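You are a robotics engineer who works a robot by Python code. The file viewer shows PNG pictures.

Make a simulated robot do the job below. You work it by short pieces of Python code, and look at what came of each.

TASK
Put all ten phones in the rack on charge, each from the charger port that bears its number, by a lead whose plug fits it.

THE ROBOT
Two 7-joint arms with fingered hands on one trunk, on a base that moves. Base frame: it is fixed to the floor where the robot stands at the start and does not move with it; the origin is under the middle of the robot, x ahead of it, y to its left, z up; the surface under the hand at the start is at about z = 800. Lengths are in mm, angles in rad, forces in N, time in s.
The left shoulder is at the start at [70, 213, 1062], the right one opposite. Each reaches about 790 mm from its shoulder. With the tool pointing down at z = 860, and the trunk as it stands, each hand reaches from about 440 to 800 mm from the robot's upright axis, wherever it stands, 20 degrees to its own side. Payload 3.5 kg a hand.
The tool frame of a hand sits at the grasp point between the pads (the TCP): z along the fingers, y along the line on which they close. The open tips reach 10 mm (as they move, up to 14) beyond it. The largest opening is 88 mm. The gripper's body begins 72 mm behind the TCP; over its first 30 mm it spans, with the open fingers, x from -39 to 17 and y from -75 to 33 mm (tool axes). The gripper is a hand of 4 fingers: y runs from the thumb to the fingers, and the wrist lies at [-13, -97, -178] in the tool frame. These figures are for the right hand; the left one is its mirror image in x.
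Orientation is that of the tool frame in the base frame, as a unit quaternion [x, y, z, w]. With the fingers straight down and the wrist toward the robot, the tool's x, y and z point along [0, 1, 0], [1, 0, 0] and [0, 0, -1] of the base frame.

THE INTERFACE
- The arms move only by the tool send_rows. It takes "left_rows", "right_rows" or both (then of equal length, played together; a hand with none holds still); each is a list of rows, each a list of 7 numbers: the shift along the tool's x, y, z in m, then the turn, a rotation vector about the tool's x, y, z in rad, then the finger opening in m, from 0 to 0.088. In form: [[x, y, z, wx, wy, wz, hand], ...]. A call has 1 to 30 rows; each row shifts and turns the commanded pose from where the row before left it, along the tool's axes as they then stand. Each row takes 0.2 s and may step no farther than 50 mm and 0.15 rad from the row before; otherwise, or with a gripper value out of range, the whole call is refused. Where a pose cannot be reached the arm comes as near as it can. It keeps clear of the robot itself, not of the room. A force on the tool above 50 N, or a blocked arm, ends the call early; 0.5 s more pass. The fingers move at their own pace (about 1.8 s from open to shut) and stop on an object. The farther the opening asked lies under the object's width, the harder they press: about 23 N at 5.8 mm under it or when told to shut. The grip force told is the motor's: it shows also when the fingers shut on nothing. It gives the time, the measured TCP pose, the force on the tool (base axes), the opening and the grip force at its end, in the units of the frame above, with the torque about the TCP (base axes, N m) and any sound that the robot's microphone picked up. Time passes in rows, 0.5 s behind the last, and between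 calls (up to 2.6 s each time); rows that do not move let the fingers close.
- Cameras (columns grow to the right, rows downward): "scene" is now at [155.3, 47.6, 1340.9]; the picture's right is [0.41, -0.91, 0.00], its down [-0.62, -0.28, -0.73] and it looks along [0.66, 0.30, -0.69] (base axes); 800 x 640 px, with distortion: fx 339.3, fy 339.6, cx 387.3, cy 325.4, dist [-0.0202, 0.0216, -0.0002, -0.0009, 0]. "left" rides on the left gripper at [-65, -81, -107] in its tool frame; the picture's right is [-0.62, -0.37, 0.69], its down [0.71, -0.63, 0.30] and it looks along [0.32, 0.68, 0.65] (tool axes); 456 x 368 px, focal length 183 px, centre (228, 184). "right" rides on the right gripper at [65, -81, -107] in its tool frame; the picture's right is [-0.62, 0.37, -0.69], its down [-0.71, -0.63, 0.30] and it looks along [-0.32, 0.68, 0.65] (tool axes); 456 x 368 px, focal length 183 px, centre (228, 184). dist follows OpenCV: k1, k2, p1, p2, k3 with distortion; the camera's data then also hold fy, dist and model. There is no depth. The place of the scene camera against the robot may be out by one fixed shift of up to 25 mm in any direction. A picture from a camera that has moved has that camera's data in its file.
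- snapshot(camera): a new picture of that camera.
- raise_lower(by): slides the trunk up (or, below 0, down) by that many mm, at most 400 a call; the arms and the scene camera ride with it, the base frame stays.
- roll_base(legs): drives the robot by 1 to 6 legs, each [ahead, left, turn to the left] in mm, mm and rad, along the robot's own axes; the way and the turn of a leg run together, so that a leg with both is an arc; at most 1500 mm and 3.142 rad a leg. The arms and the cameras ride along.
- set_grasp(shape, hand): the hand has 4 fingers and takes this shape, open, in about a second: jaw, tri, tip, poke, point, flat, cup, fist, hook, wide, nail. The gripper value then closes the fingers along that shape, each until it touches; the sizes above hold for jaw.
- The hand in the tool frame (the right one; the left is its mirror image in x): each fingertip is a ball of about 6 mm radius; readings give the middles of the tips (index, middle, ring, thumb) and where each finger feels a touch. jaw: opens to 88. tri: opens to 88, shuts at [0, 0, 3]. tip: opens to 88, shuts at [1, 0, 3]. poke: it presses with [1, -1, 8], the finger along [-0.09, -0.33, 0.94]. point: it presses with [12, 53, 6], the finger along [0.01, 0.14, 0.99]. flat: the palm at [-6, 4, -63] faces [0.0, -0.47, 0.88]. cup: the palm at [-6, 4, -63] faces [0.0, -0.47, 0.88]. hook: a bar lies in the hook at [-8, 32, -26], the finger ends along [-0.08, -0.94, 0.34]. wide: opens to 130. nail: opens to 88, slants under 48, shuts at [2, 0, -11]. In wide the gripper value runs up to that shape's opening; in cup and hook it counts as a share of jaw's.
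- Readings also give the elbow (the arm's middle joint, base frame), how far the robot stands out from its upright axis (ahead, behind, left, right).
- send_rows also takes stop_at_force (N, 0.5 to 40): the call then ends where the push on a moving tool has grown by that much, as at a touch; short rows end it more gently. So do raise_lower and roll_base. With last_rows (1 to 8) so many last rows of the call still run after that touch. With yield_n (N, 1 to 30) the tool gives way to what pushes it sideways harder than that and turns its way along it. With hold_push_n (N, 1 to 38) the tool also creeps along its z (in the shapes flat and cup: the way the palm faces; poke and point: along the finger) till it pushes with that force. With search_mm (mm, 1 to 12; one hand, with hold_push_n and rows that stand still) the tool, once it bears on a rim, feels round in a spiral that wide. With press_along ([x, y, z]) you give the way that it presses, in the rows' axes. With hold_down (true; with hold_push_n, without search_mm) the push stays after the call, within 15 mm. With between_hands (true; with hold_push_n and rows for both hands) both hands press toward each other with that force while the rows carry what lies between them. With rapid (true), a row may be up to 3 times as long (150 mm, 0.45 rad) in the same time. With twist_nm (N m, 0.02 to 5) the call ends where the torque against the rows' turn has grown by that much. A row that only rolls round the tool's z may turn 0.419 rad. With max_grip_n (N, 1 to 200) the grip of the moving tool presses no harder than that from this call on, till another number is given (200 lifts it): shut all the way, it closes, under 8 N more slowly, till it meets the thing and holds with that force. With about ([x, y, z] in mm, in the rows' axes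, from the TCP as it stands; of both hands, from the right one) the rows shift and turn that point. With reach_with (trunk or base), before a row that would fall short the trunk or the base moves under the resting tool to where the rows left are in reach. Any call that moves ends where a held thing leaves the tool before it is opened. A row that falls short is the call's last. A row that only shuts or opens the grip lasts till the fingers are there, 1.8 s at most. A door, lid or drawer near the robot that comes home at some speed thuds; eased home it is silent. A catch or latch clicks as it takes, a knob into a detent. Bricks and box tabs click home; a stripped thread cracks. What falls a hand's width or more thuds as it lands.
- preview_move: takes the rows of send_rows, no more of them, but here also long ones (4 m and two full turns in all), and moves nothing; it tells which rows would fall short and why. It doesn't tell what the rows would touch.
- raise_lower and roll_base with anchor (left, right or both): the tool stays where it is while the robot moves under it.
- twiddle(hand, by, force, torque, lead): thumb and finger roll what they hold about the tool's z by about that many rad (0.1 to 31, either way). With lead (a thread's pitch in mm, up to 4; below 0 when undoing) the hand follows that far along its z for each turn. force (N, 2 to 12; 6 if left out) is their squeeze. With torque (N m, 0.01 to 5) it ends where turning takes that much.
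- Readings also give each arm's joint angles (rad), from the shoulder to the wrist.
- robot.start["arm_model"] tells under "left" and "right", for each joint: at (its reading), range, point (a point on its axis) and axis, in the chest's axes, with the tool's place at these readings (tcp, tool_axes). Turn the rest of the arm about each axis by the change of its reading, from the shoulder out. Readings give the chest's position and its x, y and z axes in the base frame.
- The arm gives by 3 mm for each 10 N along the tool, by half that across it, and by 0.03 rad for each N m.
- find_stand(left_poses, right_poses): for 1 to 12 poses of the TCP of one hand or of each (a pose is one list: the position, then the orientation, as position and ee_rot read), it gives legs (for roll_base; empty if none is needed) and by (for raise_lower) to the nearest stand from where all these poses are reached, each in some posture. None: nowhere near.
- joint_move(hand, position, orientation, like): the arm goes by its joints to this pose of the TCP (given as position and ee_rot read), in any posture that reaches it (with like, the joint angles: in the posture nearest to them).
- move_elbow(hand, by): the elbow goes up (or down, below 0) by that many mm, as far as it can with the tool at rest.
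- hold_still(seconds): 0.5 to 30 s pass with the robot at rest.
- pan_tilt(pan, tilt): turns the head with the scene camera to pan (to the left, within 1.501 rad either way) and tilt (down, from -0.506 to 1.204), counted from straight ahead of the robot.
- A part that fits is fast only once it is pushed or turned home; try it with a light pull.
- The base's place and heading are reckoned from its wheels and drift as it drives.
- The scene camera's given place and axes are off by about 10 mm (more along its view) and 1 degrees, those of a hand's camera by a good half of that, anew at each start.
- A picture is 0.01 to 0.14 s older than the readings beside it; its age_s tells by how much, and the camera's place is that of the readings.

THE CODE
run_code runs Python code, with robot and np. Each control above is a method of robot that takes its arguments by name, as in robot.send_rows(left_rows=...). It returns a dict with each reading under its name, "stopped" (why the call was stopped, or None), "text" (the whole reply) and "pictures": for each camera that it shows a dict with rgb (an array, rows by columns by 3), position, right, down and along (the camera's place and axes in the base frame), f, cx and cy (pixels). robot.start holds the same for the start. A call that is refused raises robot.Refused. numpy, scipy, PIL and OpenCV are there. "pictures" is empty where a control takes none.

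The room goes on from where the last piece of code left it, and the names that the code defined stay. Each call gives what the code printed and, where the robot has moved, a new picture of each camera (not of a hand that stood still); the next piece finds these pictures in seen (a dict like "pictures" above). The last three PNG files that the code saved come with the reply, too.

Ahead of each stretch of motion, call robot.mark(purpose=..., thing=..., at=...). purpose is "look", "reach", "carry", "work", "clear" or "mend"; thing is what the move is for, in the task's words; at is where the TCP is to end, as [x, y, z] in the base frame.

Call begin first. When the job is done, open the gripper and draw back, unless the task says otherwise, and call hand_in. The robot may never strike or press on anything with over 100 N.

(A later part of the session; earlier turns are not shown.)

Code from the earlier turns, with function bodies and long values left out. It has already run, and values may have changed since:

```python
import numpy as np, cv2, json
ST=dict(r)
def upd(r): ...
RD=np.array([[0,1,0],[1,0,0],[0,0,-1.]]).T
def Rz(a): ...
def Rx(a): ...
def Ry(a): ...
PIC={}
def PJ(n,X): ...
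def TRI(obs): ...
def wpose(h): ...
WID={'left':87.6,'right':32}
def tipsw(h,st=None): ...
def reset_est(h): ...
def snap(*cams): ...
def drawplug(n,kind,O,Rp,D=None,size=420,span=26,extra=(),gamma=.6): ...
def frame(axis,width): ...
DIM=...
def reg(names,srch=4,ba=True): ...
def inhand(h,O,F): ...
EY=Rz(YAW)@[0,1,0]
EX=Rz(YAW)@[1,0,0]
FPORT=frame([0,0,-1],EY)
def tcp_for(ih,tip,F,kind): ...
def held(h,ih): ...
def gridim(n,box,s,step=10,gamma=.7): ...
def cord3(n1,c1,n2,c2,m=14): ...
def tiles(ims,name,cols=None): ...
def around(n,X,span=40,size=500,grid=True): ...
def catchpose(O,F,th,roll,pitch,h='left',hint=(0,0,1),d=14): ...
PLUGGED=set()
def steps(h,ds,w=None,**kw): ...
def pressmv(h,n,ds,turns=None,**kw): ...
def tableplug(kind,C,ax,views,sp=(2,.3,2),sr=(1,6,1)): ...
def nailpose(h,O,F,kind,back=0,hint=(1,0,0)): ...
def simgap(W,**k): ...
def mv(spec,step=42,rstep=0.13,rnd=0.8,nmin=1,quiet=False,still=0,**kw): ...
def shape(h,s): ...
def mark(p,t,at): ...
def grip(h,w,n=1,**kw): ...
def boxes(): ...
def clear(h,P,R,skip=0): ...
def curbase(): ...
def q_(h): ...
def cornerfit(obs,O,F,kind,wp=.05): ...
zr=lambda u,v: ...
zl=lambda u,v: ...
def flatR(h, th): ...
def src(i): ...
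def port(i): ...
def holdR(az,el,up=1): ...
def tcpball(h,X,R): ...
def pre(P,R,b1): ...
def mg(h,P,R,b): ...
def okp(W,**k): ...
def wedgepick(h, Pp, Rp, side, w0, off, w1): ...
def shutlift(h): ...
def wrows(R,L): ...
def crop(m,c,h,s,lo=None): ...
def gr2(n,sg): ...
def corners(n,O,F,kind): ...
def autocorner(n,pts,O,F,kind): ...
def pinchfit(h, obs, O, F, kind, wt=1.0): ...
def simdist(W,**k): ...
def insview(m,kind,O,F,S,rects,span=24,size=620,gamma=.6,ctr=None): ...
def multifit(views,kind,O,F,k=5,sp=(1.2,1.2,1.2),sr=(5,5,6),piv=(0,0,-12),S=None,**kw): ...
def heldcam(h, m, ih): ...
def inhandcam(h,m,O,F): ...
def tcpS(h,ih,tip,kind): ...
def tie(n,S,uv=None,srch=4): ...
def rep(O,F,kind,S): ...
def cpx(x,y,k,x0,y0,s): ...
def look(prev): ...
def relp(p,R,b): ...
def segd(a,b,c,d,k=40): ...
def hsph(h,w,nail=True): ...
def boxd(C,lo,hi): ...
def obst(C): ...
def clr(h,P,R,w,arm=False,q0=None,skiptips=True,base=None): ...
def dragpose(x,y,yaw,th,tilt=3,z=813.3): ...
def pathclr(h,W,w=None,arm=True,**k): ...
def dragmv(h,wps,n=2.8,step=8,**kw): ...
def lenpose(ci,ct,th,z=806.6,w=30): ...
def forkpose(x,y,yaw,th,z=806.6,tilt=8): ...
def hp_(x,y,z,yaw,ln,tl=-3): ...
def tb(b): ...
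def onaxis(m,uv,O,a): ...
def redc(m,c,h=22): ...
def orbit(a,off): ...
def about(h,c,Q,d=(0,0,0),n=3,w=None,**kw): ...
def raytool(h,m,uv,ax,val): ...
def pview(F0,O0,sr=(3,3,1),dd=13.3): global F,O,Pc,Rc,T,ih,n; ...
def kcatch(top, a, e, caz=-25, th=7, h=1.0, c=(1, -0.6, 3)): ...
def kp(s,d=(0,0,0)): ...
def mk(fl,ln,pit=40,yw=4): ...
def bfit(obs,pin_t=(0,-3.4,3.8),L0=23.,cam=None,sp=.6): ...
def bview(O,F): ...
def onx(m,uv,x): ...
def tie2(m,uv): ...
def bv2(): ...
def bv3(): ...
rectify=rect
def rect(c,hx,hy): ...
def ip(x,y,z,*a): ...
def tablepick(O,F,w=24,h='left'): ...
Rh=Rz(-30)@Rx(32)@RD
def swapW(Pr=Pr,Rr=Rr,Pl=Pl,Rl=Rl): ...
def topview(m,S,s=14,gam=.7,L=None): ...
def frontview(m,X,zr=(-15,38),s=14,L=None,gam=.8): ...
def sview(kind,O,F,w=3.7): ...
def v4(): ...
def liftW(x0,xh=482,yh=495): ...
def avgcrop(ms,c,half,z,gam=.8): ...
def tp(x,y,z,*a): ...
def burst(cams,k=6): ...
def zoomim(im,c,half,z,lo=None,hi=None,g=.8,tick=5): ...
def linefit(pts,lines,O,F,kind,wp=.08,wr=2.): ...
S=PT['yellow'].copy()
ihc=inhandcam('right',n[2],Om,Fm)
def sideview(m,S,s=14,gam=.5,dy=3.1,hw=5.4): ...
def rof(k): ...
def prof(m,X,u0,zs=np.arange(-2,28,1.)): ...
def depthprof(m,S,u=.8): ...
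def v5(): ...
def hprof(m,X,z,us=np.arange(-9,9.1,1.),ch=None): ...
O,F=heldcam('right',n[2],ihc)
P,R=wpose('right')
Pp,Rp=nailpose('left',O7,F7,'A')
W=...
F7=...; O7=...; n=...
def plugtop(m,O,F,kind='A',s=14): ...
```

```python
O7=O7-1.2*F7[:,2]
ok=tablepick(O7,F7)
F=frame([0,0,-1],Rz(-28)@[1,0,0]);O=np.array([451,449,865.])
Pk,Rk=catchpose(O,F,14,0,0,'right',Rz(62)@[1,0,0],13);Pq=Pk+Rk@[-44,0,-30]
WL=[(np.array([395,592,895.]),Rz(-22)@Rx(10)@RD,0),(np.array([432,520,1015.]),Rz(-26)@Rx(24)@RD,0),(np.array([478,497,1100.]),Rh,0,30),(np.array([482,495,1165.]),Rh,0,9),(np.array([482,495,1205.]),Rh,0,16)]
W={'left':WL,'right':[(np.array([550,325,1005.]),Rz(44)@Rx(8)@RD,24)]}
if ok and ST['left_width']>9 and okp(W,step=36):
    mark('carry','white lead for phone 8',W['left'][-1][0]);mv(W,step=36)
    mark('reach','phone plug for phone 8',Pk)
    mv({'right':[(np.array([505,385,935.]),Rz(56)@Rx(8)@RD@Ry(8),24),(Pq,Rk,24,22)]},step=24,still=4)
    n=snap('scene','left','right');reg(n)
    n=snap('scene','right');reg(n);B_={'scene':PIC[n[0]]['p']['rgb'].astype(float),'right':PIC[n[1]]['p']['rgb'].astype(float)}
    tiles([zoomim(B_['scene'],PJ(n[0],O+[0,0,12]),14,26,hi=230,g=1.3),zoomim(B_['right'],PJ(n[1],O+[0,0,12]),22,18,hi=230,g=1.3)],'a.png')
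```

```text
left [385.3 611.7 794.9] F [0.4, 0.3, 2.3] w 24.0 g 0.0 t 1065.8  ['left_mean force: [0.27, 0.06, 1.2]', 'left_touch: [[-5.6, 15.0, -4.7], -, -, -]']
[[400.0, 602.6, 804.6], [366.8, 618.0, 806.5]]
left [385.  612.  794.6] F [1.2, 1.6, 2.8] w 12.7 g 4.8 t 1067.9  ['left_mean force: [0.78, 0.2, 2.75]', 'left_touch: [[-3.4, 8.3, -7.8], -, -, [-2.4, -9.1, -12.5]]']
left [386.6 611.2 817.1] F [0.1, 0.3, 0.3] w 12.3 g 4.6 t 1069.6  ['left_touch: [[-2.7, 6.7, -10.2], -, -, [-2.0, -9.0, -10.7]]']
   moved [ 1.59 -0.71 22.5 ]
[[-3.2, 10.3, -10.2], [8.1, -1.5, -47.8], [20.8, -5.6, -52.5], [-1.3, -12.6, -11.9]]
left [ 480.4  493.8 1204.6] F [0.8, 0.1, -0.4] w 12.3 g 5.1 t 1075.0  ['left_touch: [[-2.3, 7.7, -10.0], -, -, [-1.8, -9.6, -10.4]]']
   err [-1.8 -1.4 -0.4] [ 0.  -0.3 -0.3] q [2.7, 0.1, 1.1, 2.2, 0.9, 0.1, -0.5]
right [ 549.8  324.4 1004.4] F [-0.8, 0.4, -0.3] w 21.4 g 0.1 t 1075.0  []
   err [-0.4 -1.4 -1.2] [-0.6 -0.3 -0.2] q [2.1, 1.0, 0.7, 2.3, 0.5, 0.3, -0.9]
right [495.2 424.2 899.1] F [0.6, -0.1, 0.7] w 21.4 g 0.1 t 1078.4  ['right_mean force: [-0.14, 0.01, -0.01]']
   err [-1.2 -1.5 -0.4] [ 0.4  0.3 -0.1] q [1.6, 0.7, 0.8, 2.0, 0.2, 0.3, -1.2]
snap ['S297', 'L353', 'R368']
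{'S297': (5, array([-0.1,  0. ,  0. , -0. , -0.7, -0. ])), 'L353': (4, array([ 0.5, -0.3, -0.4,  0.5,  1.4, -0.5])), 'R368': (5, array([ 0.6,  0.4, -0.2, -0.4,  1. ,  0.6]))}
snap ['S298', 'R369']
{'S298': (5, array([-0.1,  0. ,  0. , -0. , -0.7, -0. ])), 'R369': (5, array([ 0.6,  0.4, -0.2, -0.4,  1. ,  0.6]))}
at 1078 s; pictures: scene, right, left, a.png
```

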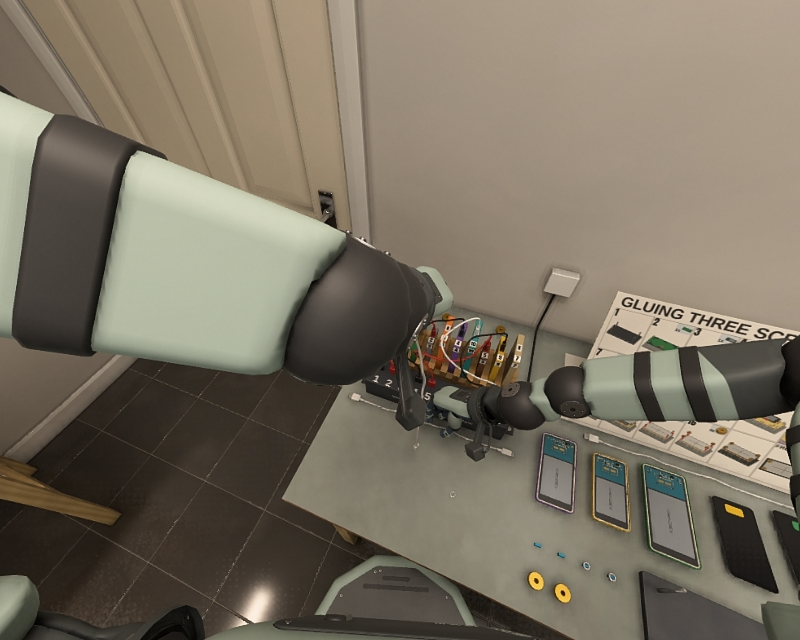

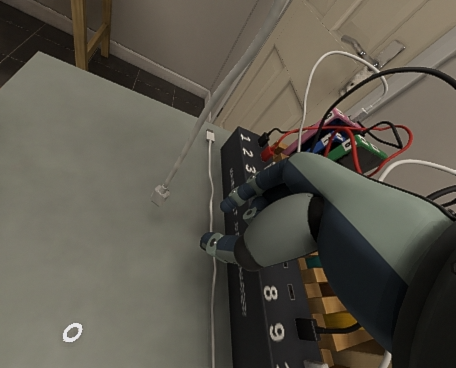

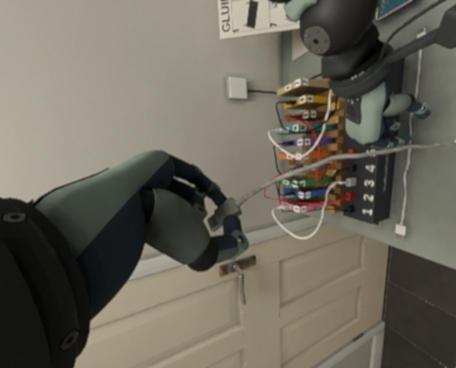

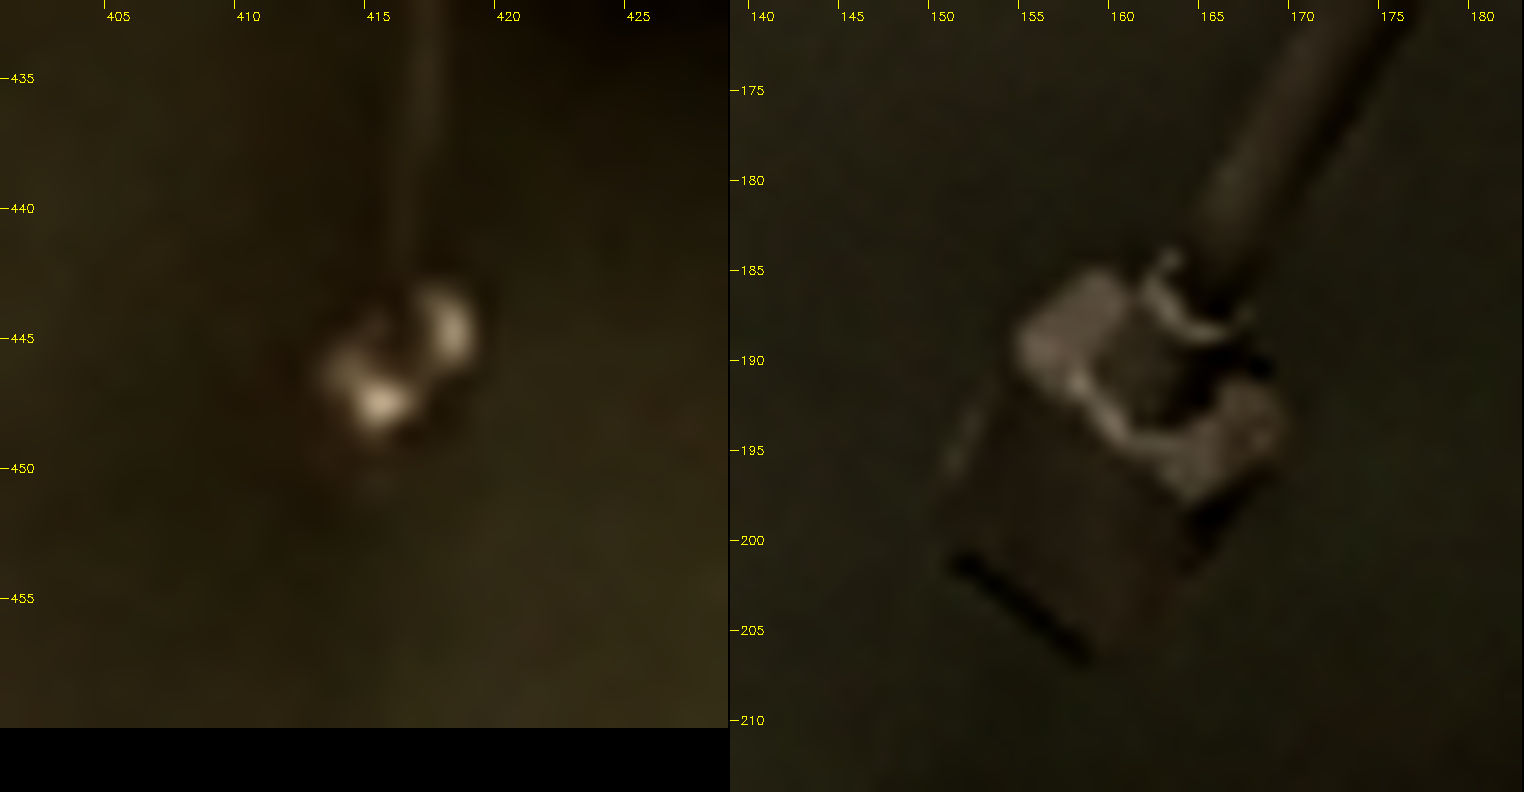

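```python
Cc=TRI({n[0]:(416.4,445.7),n[1]:(162.2,191.3)});print(Cc,[PJ(m,Cc).round(1) for m in n])
F0=frame([0,0,-1],Rz(-30)@[1,0,0]);O0=Cc+F0[:,2]*19.6
obs=autocorner(n[1],[((154.7,189.3),1),((159.2,184.9),1),((170.1,193.5),1),((164.9,197.9),1),((150.1,199),0),((160,207),0)],O0,F0,'C')+autocorner(n[0],[((413.4,446),1),((415.5,448.3),1),((419.3,445.4),1),((417.4,443.1),1)],O0,F0,'C')
O,F=cornerfit(obs,O0,F0,'C',wp=.1);az=np.degrees(np.arctan2(F[1,1],F[0,1]))%180;print(O,F.T,'normal yaw',az)
im=[drawplug(m,'C',O,F,size=300,span=22,gamma=1.2) for m in n]
if abs(F[2,2])>.99 and 45<az<75:
    Pk,Rk=catchpose(O,F,14,0,0,'right',Rz(az)@[1,0,0],12)
    mv({'right':[(Pk+Rk@[-18,0,-5],Rk,22),(Pk,Rk,18,7)]},step=16,still=3)
    n=snap('scene','right');reg(n)
    ih=inhand('right',O,F);print('pinch pt by old fit',ih[0]-12*ih[1][:,2],ST['right_fingertips'],corners(n[1],O,F,'C'))
    im+=[drawplug(m,'C',O,F,size=300,span=22,gamma=1.) for m in n]+[crop(n[1],(214,220),20,15)]
tiles(im,'a.png')
```

```text
[450.84 448.34 881.3 ] [array([416.4, 445.7]), array([162.3, 191.3])]
[(-1, 1, 1), (-1, -1, 1), (1, -1, 1), (1, 1, 1), (-1, 1, 0), (1, 1, 0)]
[(-1, -1, 1), (-1, 1, 1), (1, 1, 1), (1, -1, 1)]
rms 0.25
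[451.3  448.76 861.51] [[ 0.85 -0.53  0.01]
 [-0.53 -0.85 -0.03]
 [ 0.02  0.02 -1.  ]] normal yaw 57.97851501023385
right [451.6 447.9 876.3] F [0.5, -0.2, 0.2] w 16.6 g 0.0 t 1080.5  ['right_mean force: [-0.14, 0.05, -0.28]']
   err [-0.5 -0.1 -0.2] [-0.4  0.1 -0. ] q [1.5, 0.6, 0.8, 2.1, 0.1, 0.5, -1.2]
snap ['S299', 'R370']
{'S299': (9, array([-0.1,  0. ,  0.1,  0. , -0.7,  0.1])), 'R370': (3, array([ 0.4,  0.7, -0.3, -1.1,  0.4, -0.2]))}
in hand right [-2.47 -0.14 14.6 ] axis [-0.24  0.    0.97] width [-0.97 -0.   -0.24]
pinch pt by old fit [ 0.42 -0.19  2.96] [[0.3, 15.1, 4.4], [-6.6, -2.6, -39.1], [-20.6, -5.1, -45.8], [-0.7, -16.1, 3.0]] {(1, 1, 1): [227.7, 224.7], (1, 1, 0): [215.6, 231.8], (1, -1, 1): [230.6, 218.5], (1, -1, 0): [218.6, 226.0], (-1, 1, 1): [215.6, 215.6], (-1, 1, 0): [204.5, 223.7], (-1, -1, 1): [218.9, 209.6], (-1, -1, 0): [207.8, 218.0]}
at 1081 s; pictures: scene, right, a.png
```

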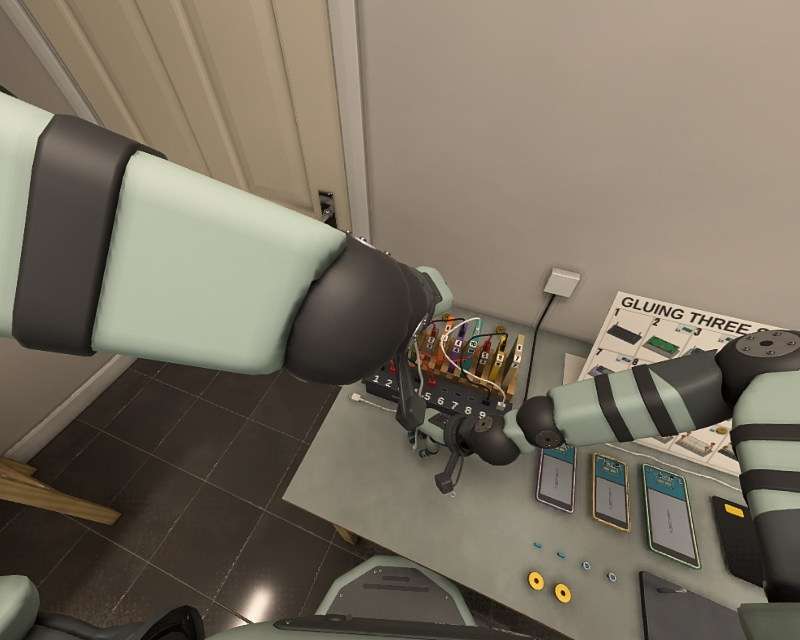

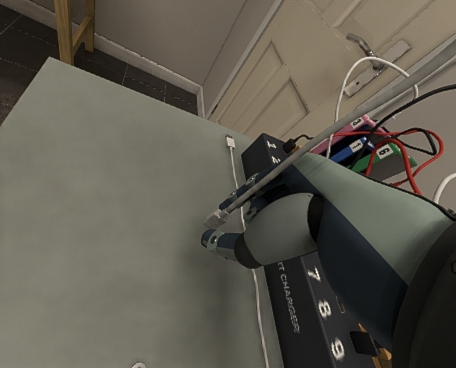

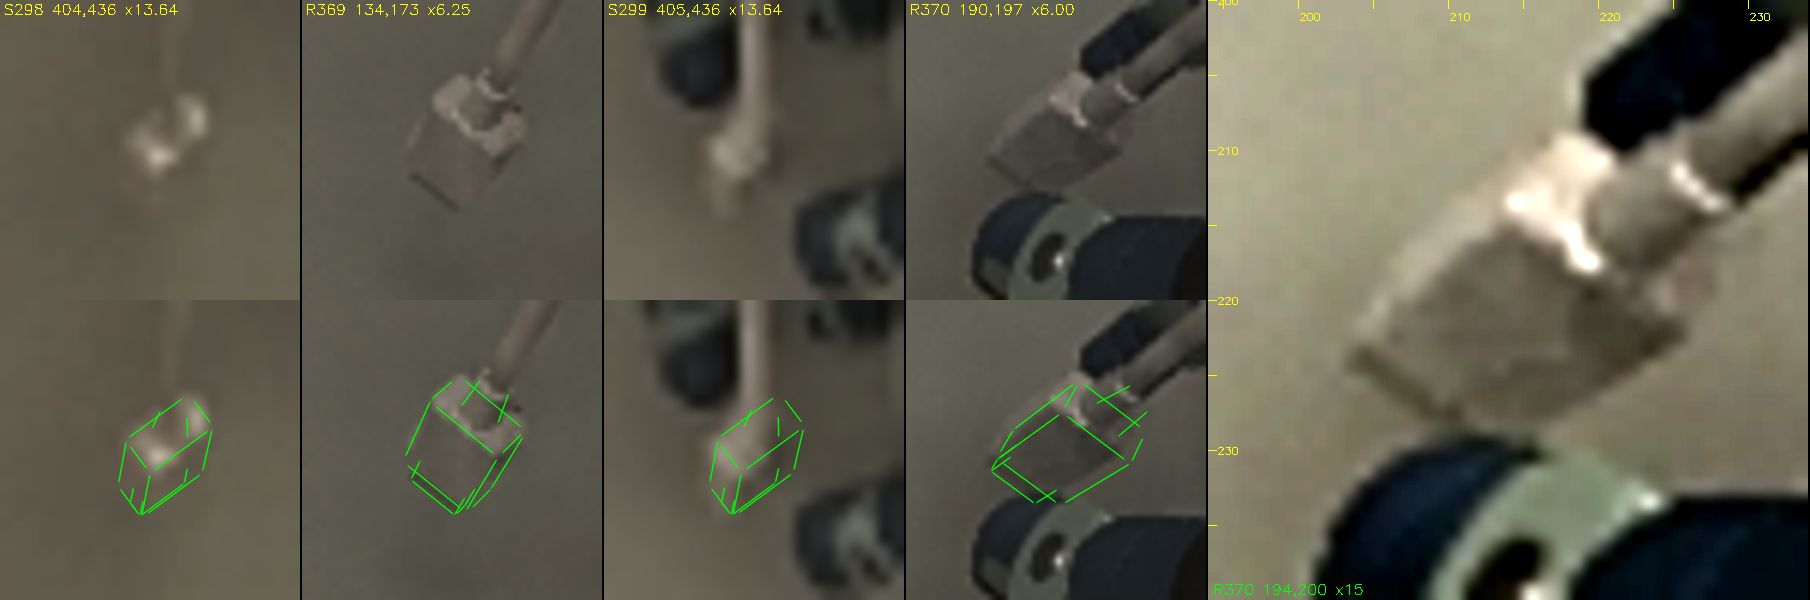

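```python
r=upd(robot.send_rows(right_rows=[[.0009,0,0,0,0,0,0]],max_grip_n=7));WID['right']=0;reset_est('right')
r=grip('right',0,1);t_=np.array(ST['right_fingertips'])
n=snap('scene','right');reg(n)
ihB0=(np.array([-2.2,t_[[0,3],1].mean(),14.7]),frame([-.24,0,.97],[-.97,0,-.24]));b=curbase()
O,F=held('right',ihB0);im=[drawplug(m,'C',O,F,size=300,span=22,gamma=1.) for m in n]
W=swapW();simgap(W,step=34)
if t_[0,1]-t_[3,1]>13 and okp(W,step=34):
    mark('carry','white lead for phone 8',W['left'][-1][0]);r=mv(W,step=34)
    n=snap('scene','left','right');reg(n);print(ST['right_fingertips'])
    O,F=held('right',ihB0)
    im+=[around(n[0],np.array([510,470,1060.]),150,600,False),drawplug(n[2],'C',O,F,size=300,span=22,gamma=1.)]
tiles(im,'a.png')
```

```text
right [452.5 447.6 875.5] F [-1.0, 0.6, -0.2] w 0.1 g 7.0 t 1082.5  ['right_mean force: [0.16, -0.19, -0.23]', 'right_touch: [[1.0, 2.6, 4.6], -, -, [-0.6, -5.4, 3.7]]']
   tips [[0.9, 5.3, 3.5], [-7.4, -3.0, -47.2], [-21.6, -5.5, -51.7], [0.5, -8.7, 3.4]]
snap ['S300', 'R371']
{'S300': (8, array([-0.1,  0. ,  0.1,  0. , -0.7,  0. ])), 'R371': (3, array([ 0.3, -0.1, -0.3,  0.3,  0.6,  0.3]))}
gaps [162, 156, 153, 144, 127, 107, 105, 112, 111, 99, 102, 109, 116]
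right [ 541.3  466.6 1172.7] F [0.2, -0.7, -0.8] w 0.9 g 7.0 t 1086.3  ['right_touch: [[1.3, 2.2, 3.7], -, -, [0.0, -5.1, 2.9]]']
   err [-3.7  1.6  0.7] [ 0.1 -0.2  0.1] q [2.4, 0.6, 1.0, 2.0, 0.5, -0.4, -1.5]
left [510.5 484.8 944.9] F [0.0, 0.6, 0.0] w 12.2 g 4.3 t 1086.3  ['left_touch: [[-2.9, 7.9, -11.3], -, -, [-1.9, -9.5, -11.2]]']
   err [ 2.5  2.9 -0.1] [ 0.2 -0.2  0.2] q [1.6, 0.4, 0.9, 1.5, 0.1, -0.6, -1.0]
snap ['S301', 'L354', 'R372']
{'S301': (10, array([-0.1,  0. ,  0.1, -0. , -0.5,  0.1])), 'L354': (5, array([ 0.2, -0.6,  0.3,  1.1, -0.1, -0.6])), 'R372': (4, array([ 0.1,  0.3, -0. , -0.5,  0.1, -0.4]))}
[[0.9, 5.3, 3.5], [-7.0, -2.2, -48.8], [-22.1, -4.3, -55.0], [0.2, -8.9, 1.9]]
at 1086 s; pictures: scene, right, left, a.png
```

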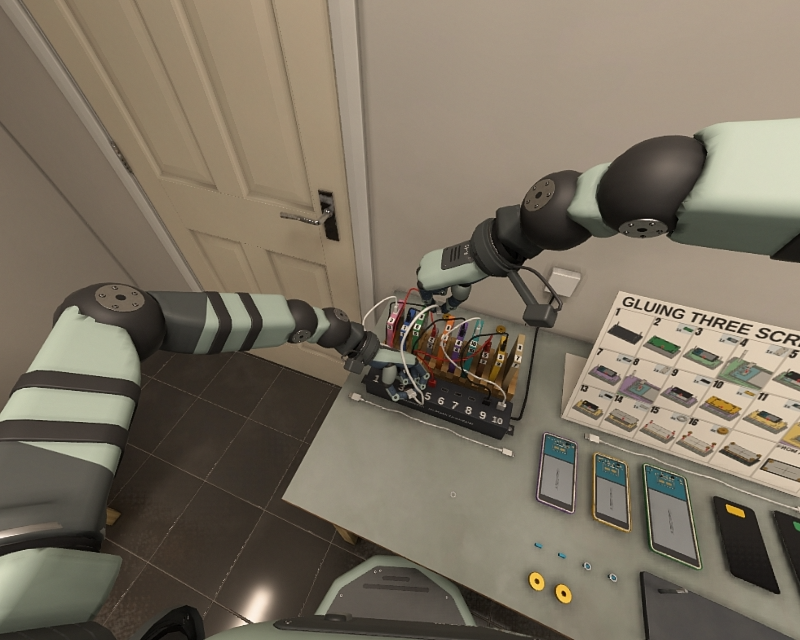

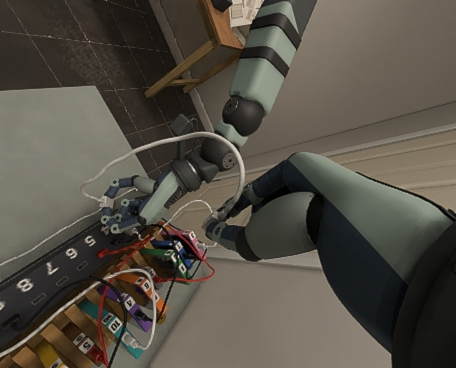

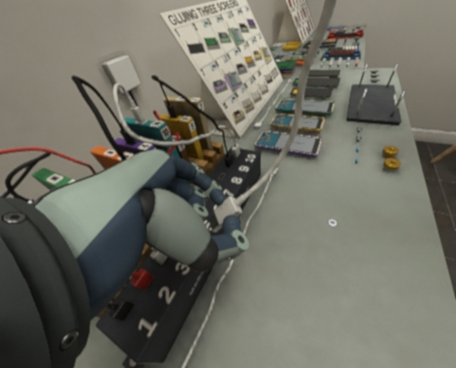

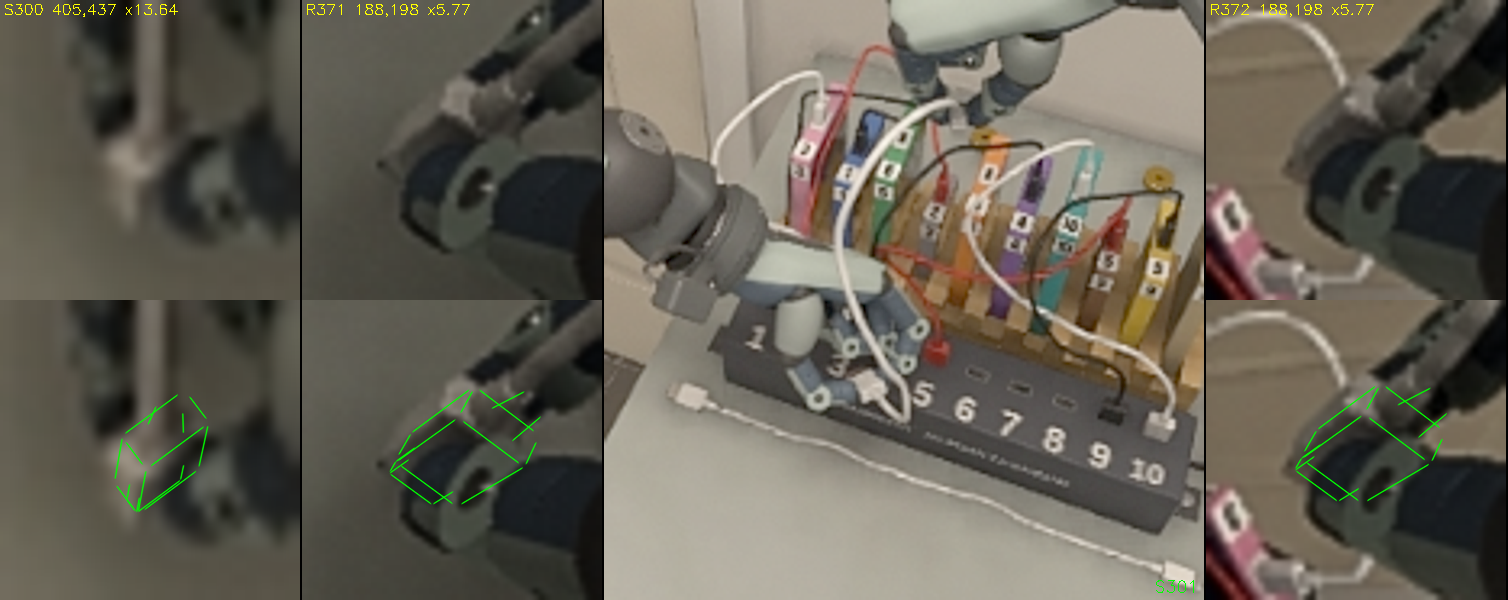

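```python
F=frame([0,0,-1],Rz(102)@[1,0,0]);O=np.array([491,484,883.])
Pk,Rk=catchpose(O,F,14,0,0,'left',Rz(12)@[1,0,0],12.5);Pq=Pk+Rk@[52,-4,-30]
W={'left':[(np.array([500,524,945.]),Rz(-15)@Rx(-25)@RD,60),(Pq,Rk,26)]}
assert okp(W,step=20,rstep=.11)
mark('reach','charger plug for port 8',Pk);shape('left','tip')
r=mv(W,step=20,rstep=.11);upd(robot.hold_still(seconds=4))
n=snap('scene','left','right');reg(n);n=snap('scene','left','right');reg(n)
tiles([around(m,O+[0,0,15],36,600) for m in n],'a.png')
```

```text
left [474.7 540.3 914.8] F [-0.6, 0.1, 1.0] w 26.3 g 0.1 t 1090.3  []
   err [-0.4 -0.5 -0.2] [-0.3  0.2  0.3] q [1.7, 0.5, 0.9, 2.1, 0.5, 0.8, -0.4]
snap ['S302', 'L355', 'R373']
{'S302': (13, array([-0.1,  0. , -0. ,  0.1, -0.6,  0.1])), 'L355': (8, array([ 0.5, -0.3, -1. ,  0.8,  1.2, -0.1])), 'R373': (8, array([ 0.1,  0.3,  0.1, -0.6,  0.3, -0.2]))}
snap ['S303', 'L356', 'R374']
{'S303': (13, array([-0.1,  0. , -0. ,  0.1, -0.6,  0.1])), 'L356': (8, array([ 0.5, -0.3, -1. ,  0.8,  1.2, -0.1])), 'R374': (8, array([ 0.1,  0.3,  0.1, -0.6,  0.3, -0.2]))}
at 1095 s; pictures: scene, left, a.png
```

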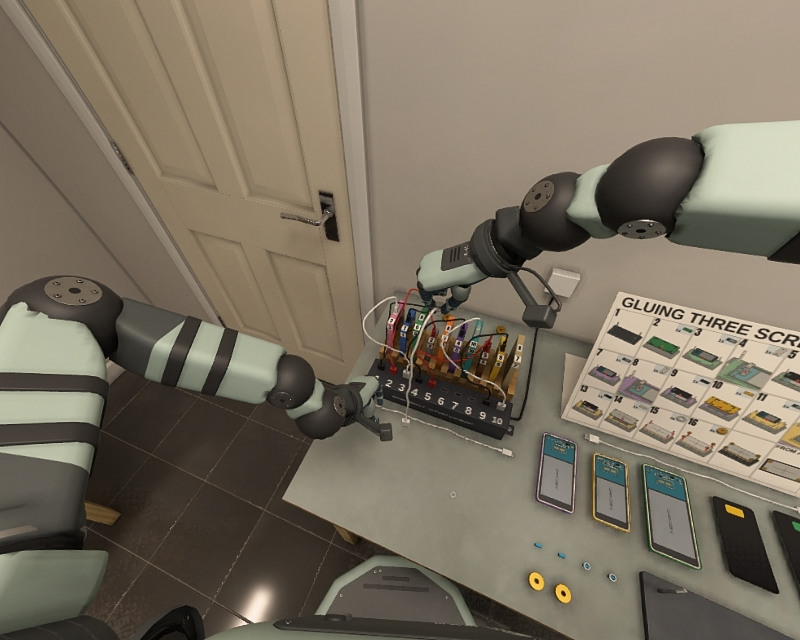

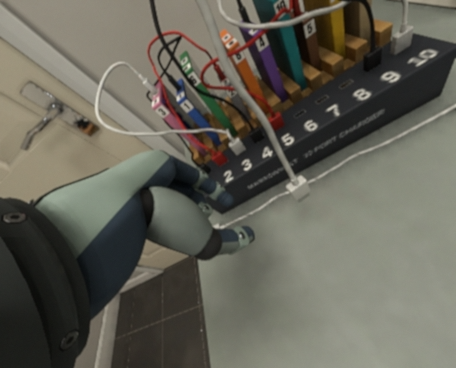

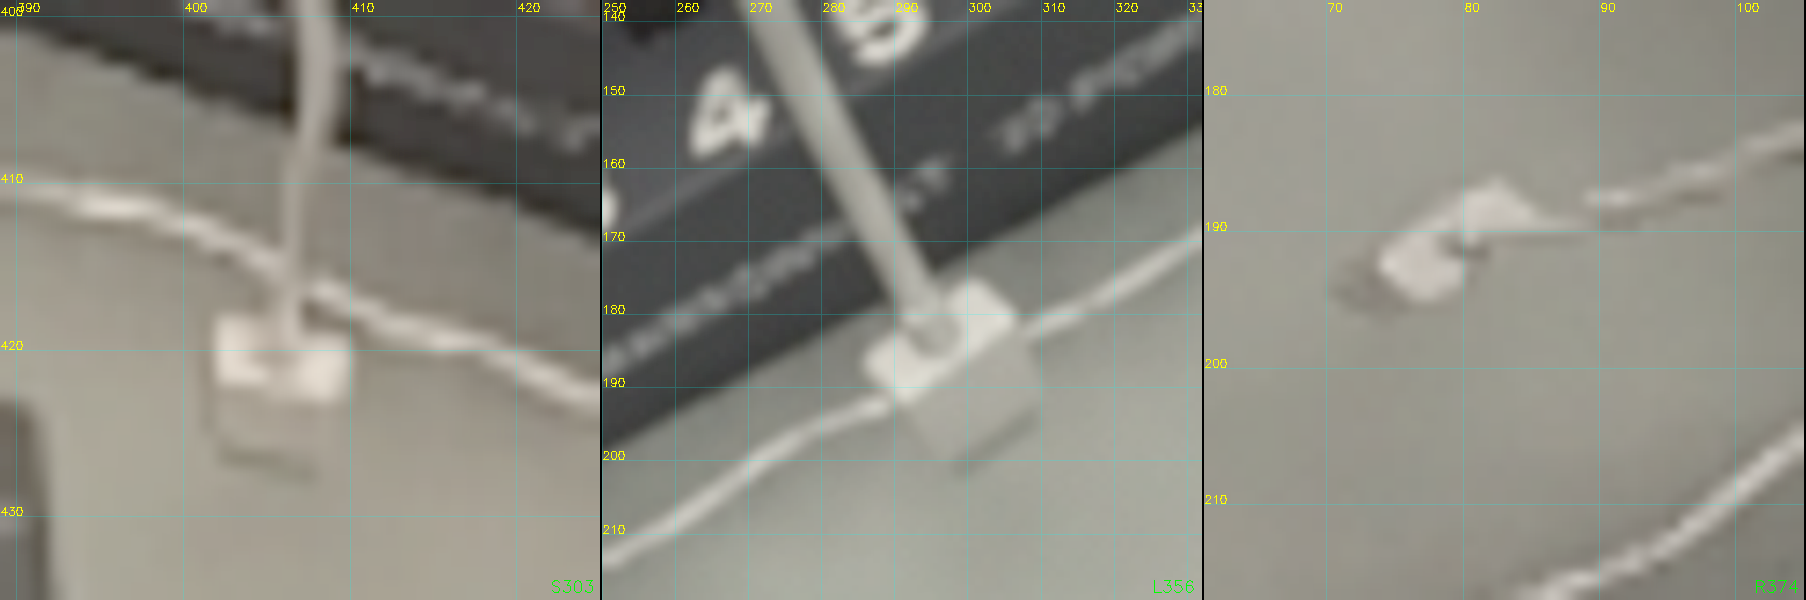

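```python
Cc=TRI({n[0]:(405.9,420.6),n[1]:(296.2,183.9),n[2]:(79.6,190.6)});print(Cc,[PJ(m,Cc).round(1) for m in n])
F0=frame([0,0,-1],Rz(100)@[1,0,0]);O0=Cc+F0[:,2]*19.8
obs=autocorner(n[1],[((285.6,186.3),1),((301,175.2),1),((306.8,181.5),1),((291,192.6),1),((296.5,200.3),0),((311,191),0)],O0,F0,'A')+autocorner(n[0],[((402.2,418),1),((410,419.3),1),((409.3,423.2),1),((402,422),1)],O0,F0,'A')+autocorner(n[2],[((73.8,192.3),1),((82.3,186.1),1),((85.5,189),1),((77,195.2),1)],O0,F0,'A')
O,F=cornerfit(obs,O0,F0,'A',wp=.1);az=np.degrees(np.arctan2(F[1,1],F[0,1]));print(O,F.T,'normal yaw',az)
im=[drawplug(m,'A',O,F,size=300,span=24,gamma=1.2) for m in n]
if abs(F[2,2])>.99 and -5<az<25:
    Pk,Rk=catchpose(O,F,15,0,0,'left',Rz(az)@[1,0,0],12.5)
    mv({'left':[(Pk+Rk@[18,0,-5],Rk,24),(Pk,Rk,21,8)]},step=14,still=2)
    n=snap('scene','left','right');reg(n)
    ih=inhand('left',O,F);print('pinch pt',ih[0]-12.5*ih[1][:,2],ST['left_fingertips'])
    im+=[drawplug(m,'A',O,F,size=300,span=24,gamma=1.) for m in n]
tiles(im,'a.png')
```

```text
[481.25 482.92 902.63] [array([405.9, 420.7]), array([296.3, 183.8]), array([ 79.8, 190.6])]
[(1, 1, 1), (-1, 1, 1), (-1, -1, 1), (1, -1, 1), (1, -1, 0), (-1, -1, 0)]
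[(1, 1, 1), (-1, 1, 1), (-1, -1, 1), (1, -1, 1)]
[(-1, -1, 1), (1, -1, 1), (1, 1, 1), (-1, 1, 1)]
rms 0.34
[482.39 482.95 882.79] [[-0.18  0.98 -0.02]
 [ 0.98  0.18  0.06]
 [ 0.06 -0.01 -1.  ]] normal yaw 10.452167082979594
left [480.2 484.1 898. ] F [0.6, -0.2, -0.8] w 18.6 g 0.0 t 1096.6  ['left_mean force: [0.13, -0.23, 0.08]']
   err [-3.1  0.2 -0.3] [ 0.3  0.3 -0.3] q [1.5, 0.4, 1.0, 2.1, 0.5, 0.9, -0.4]
snap ['S304', 'L357', 'R375']
{'S304': (13, array([-0.1,  0. ,  0.1, -0. , -0.8, -0.1])), 'L357': (7, array([ 0.1,  0.5,  0. , -0.5,  0.1, -0.1])), 'R375': (8, array([ 0.1,  0.3,  0.1, -0.7,  0.2, -0.3]))}
in hand left [ 2.71  1.47 14.93] axis [0.25 0.   0.97] width [ 0.97 -0.01 -0.25]
pinch pt [-0.46  1.44  2.84] [[-0.1, 17.6, 3.9], [7.3, -3.3, -39.4], [20.8, -6.4, -47.0], [0.2, -17.0, 3.7]]
at 1097 s; pictures: scene, left, a.png
```

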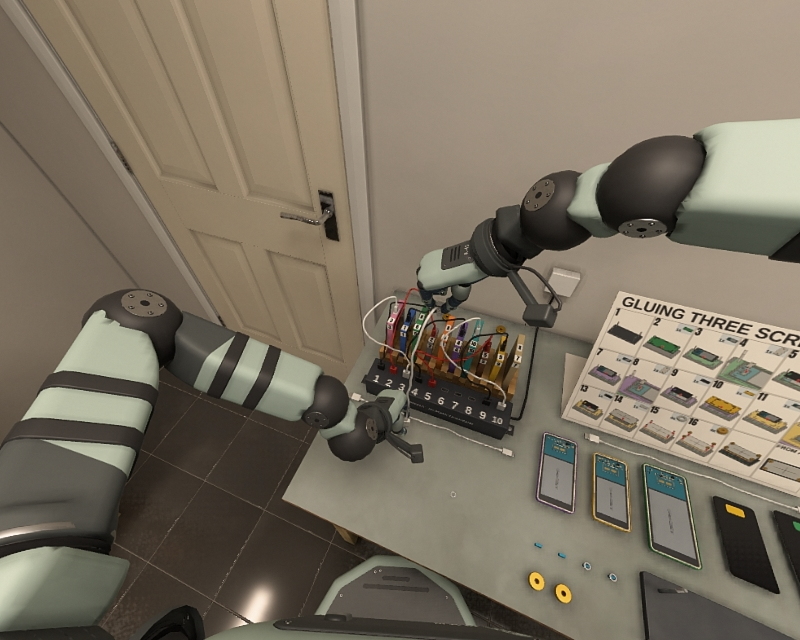

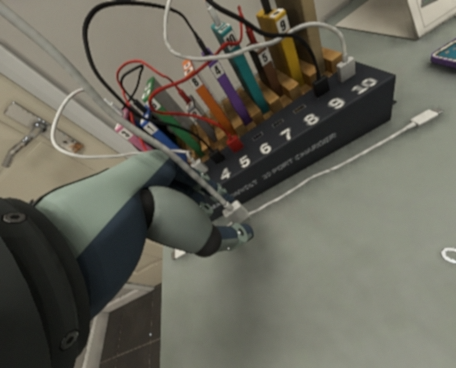

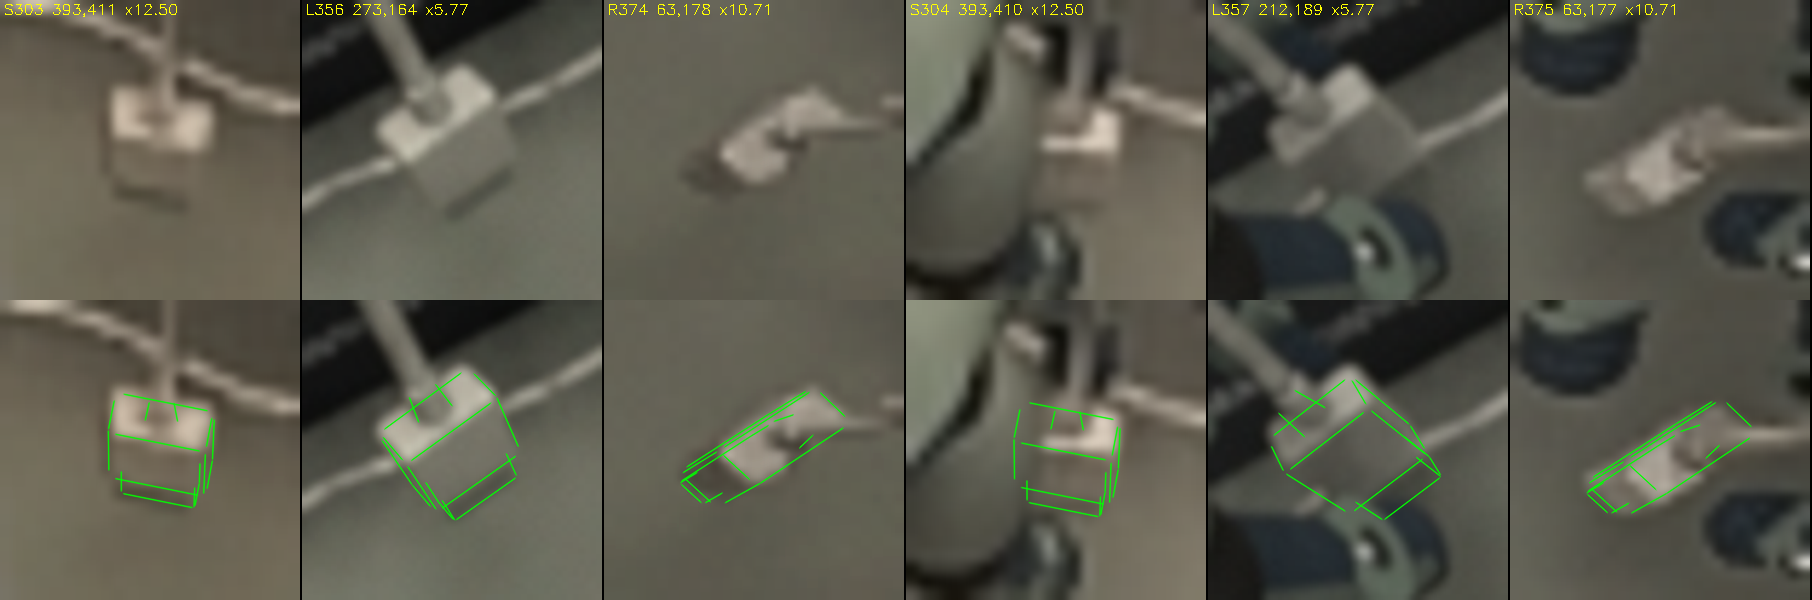

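```python
grip('left',0,1,max_grip_n=9);t_=np.array(ST['left_fingertips']);b=curbase()
n=snap('scene','left','right');reg(n)
tiles([gridim('R367',(90,70,230,230),5,10,gamma=.7),gridim('S296',(440,310,520,410),8,10,gamma=.7),crop(n[1],(240,214),20,18)],'a.png')
```

```text
left [479.9 483.9 897.8] F [-1.1, -0.3, 0.1] w 1.9 g 8.9 t 1098.1  ['left_mean force: [-0.06, -0.16, -0.09]', 'left_touch: [[-0.8, 2.8, 4.2], -, -, [-0.1, -4.1, 3.1]]']
   tips [[-1.6, 7.6, 3.9], [7.1, -2.9, -44.2], [21.0, -5.6, -50.4], [0.3, -8.8, 2.0]]
snap ['S305', 'L358', 'R376']
{'S305': (13, array([-0.1,  0. ,  0. , -0.1, -0.7, -0.1])), 'L358': (7, array([ 0. ,  0.1, -0.2, -0.1,  0.2, -0.2])), 'R376': (8, array([ 0. ,  0.4,  0. , -0.8,  0.1, -0.3]))}
at 1098 s; pictures: scene, left, a.png
```

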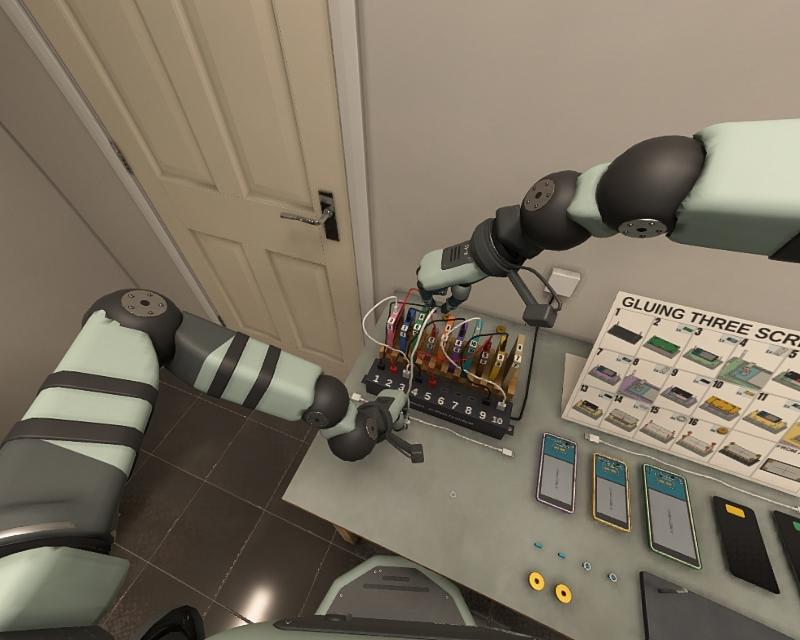

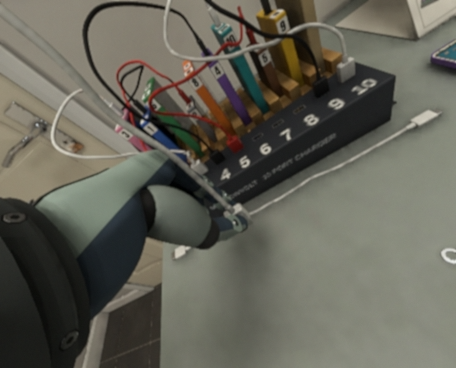

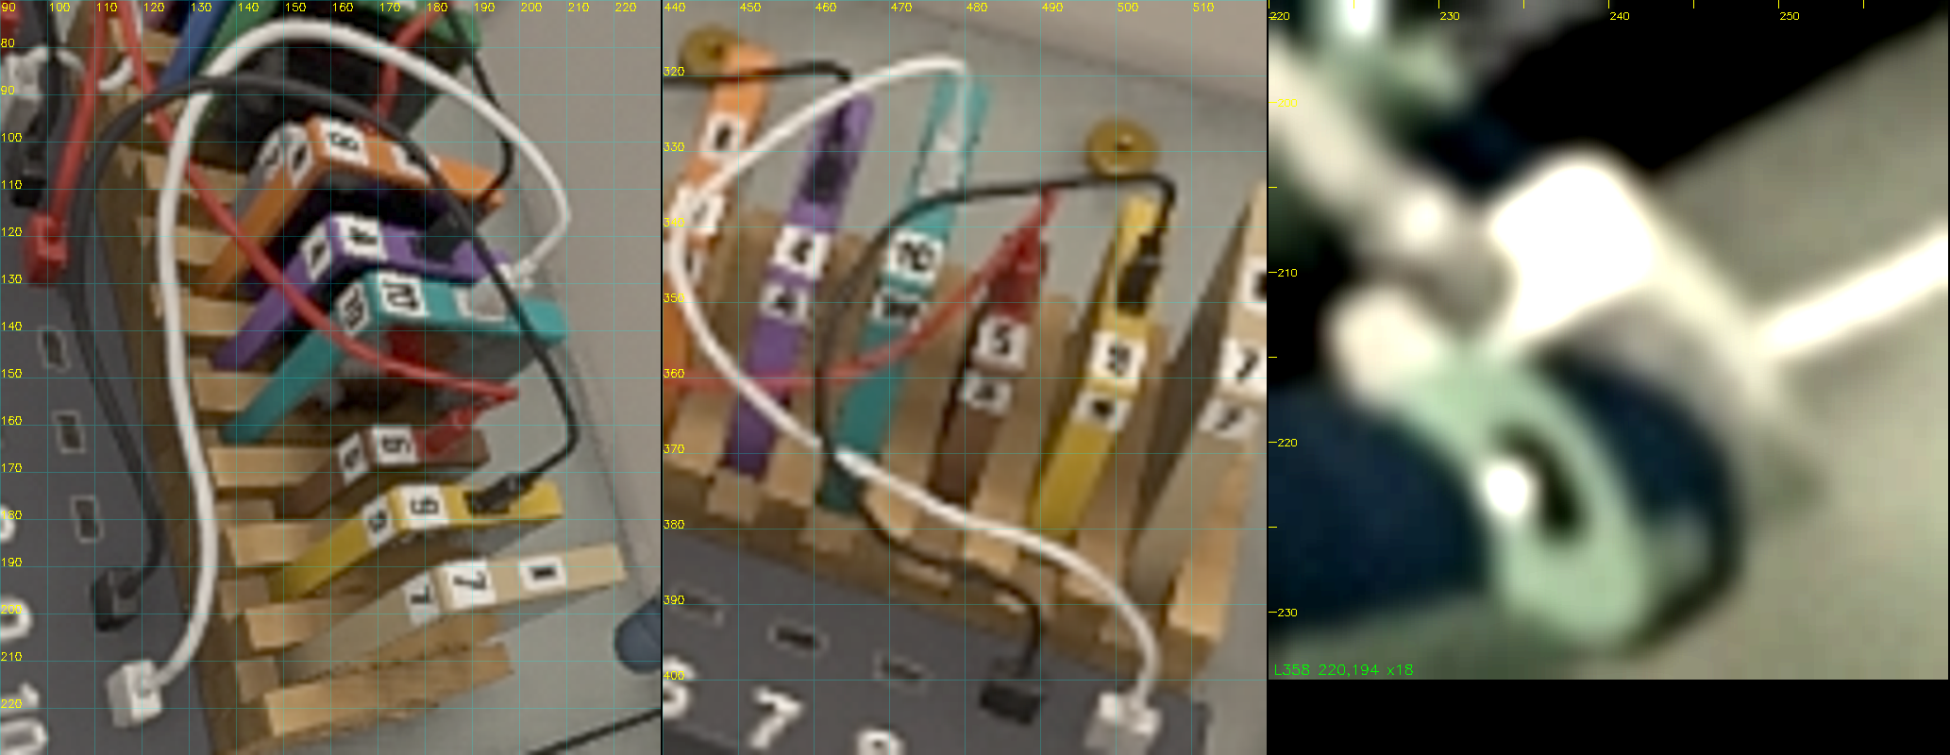

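```python
c9=cord3('S296',[(487.5,400),(489.5,393),(486,387.5),(478,385),(469,381),(463,373),(461,362),(462,351),(467,341.5),(474,336.5),(488,335),(500,333.5),(507,334),(506.5,340)],'R367',[(117,194),(122.5,187),(121,176),(114,162),(107.5,143),(106,122),(110,103),(120,92),(140,87),(160,90),(178,102),(193,125),(206,148),(211.5,162),(202,171)],16);print(c9.round(0))
c10=cord3('S296',[(503,402),(504.5,396),(500,388),(490,382),(476,377),(462,369),(450,360),(443,350),(442.5,341),(448,333),(460,325),(472,319.5),(479,319),(479,325)],'R367',[(124,214),(131,203),(134,185),(131,165),(126.5,143),(125,120),(128,100),(135,86),(148,77.5),(165,78),(185,87),(203,102),(210,115),(203,126)],14);print(c10.round(0))
```

```text
[[ 598.  345.  883.    3.    0.]
 [ 598.  348.  913.    0.   30.]
 [ 580.  364.  956.    0.   79.]
 [ 576.  379.  959.    0.   96.]
 [ 574.  394.  966.    0.  112.]
 [ 573.  406.  984.    0.  134.]
 [ 577.  414. 1001.    0.  153.]
 [ 587.  419. 1010.    0.  168.]
 [ 601.  421. 1017.    0.  183.]
 [ 616.  419. 1022.    0.  199.]
 [ 632.  411. 1023.    0.  216.]
 [ 644.  399. 1020.    0.  234.]
 [ 655.  384. 1015.    0.  253.]
 [ 670.  370. 1007.    0.  275.]
 [ 690.  354.  994.    0.  304.]
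 [ 691.  346.  974.    0.  325.]]
[[ 601.  315.  889.    1.    0.]
 [ 601.  325.  927.    0.   39.]
 [ 602.  345.  940.    0.   63.]
 [ 601.  366.  944.    0.   85.]
 [ 599.  387.  949.    0.  106.]
 [ 597.  408.  960.    0.  130.]
 [ 599.  428.  968.    0.  152.]
 [ 605.  447.  974.    0.  173.]
 [ 617.  461.  986.    0.  195.]
 [ 633.  462. 1000.    0.  216.]
 [ 647.  450. 1012.    0.  238.]
 [ 660.  436. 1020.    0.  259.]
 [ 676.  419. 1023.    0.  282.]
 [ 649.  407. 1041.    0.  317.]]
at 1098 s; pictures: none, as the robot has not moved
```

```python
ihA_t=(np.array([1.6,0.1,15.8]),frame([.245,0,.97],[-.97,0,.245]));S=port(8)
Pt,Rt=tcp_for(ihA_t,S+[0,0,6],FPORT,'A')
P,R=wpose('left');Pv=np.array([620,308,1064.]);Rv=Rz(66)@Rx(3)@RD
W={'left':[(P+[10,-55,8],R,0),(Pt+[-88,10,8],Rt,0),(Pt+[-8,1,4],Rt,0,16),(Pt,Rt,0,8)],'right':[(np.array([545,400,1155.]),Rz(88)@Rx(-6)@RD,0),(np.array([580,330,1095.]),Rz(72)@RD,0),(Pv,Rv,0,14)]}
simgap(W,step=30);simdist(W,step=30);pathclr('left',W,step=30)
if 14<t_[0,1]-t_[3,1]<18 and okp(W,step=30):
    mark('carry','charger plug to port 8',Pt);r=mv(W,step=30,still=2)
    n=snap('scene','left','right');reg(n);print(ST['left_fingertips'],ST['right_fingertips'])
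    O,F=held('left',ihA_t);B_=burst(['left','right'],6);print(corners(n[1],O,F,'A'));print(corners(n[2],O,F,'A'))
    for m in n[1:]: print([PJ(m,S+a*EX+b_*EY).round(1) for a,b_ in((-3.1,-7),(3.1,-7),(-3.1,7))])
    tiles([zoomim(B_['left'],(242,218),20,22,hi=170),zoomim(B_['right'],PJ(n[2],S+[0,0,14]),12,36,hi=170)],'a.png')
```

```text
gaps [148, 141, 127, 112, 101, 96, 92, 87, 84, 81, 82]
dist [277, 265, 254, 241, 226, 212, 203, 197, 191, 188, 187]
['65', '64', '59', '50', '44', '40', '39', '38', '23', '12pho', '9pho']
left [598.6 377.3 893.1] F [-0.3, 0.1, -0.3] w 1.4 g 9.0 t 1102.0  ['left_mean force: [-0.21, 0.22, -0.18]', 'left_touch: [[-1.1, 2.7, 3.5], -, -, [0.2, -5.1, 3.0]]']
   err [ 1.1 -0.1  0.1] [-0.2 -0.2  0.2] q [1.5, -0.1, 1.1, 1.4, 0.6, 0.5, -0.5]
right [ 622.4  306.5 1067.1] F [-0.1, 0.7, -0.3] w 1.2 g 7.2 t 1102.0  ['right_mean force: [-0.03, 0.06, -0.32]', 'right_touch: [[1.5, 1.7, 4.0], -, -, [-0.4, -5.3, 3.3]]']
   err [ 2.4 -1.5  3.1] [-0.1 -0.4 -0.1] q [2.3, 1.0, 0.7, 2.0, 0.5, -0.2, -1.4]
snap ['S306', 'L359', 'R377']
{'S306': (10, array([-0.1,  0. , -0. ,  0.1, -0.6, -0.1])), 'L359': (9, array([ 0.1, -0.1, -0.4, -0.2, -0.5,  0.8])), 'R377': (4, array([ 0.1, -0.2,  0. ,  0.2,  0.2,  0.1]))}
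[[-0.4, 6.1, 3.2], [6.9, -2.5, -49.2], [20.5, -3.5, -54.5], [0.3, -8.8, 2.0]] [[0.9, 5.3, 3.5], [-7.0, -2.2, -48.8], [-22.1, -4.3, -55.0], [0.2, -8.9, 1.9]]
{(1, 1, 1): [242.2, 209.0], (1, 1, 0): [252.8, 217.2], (1, -1, 1): [238.5, 202.6], (1, -1, 0): [249.0, 211.2], (-1, 1, 1): [227.0, 220.7], (-1, 1, 0): [238.7, 227.8], (-1, -1, 1): [223.8, 214.1], (-1, -1, 0): [235.5, 221.6]}
{(1, 1, 1): [138.9, 201.0], (1, 1, 0): [134.7, 204.6], (1, -1, 1): [143.8, 202.4], (1, -1, 0): [139.4, 205.9], (-1, 1, 1): [141.8, 191.5], (-1, 1, 0): [137.5, 195.5], (-1, -1, 1): [146.5, 193.1], (-1, -1, 0): [142.1, 196.9]}
[array([258.5, 223.4]), array([255.4, 218.3]), array([246.7, 232. ])]
[array([132. , 206.5]), array([136. , 207.6]), array([134.6, 198.6])]
at 1102 s; pictures: scene, right, left, a.png
```

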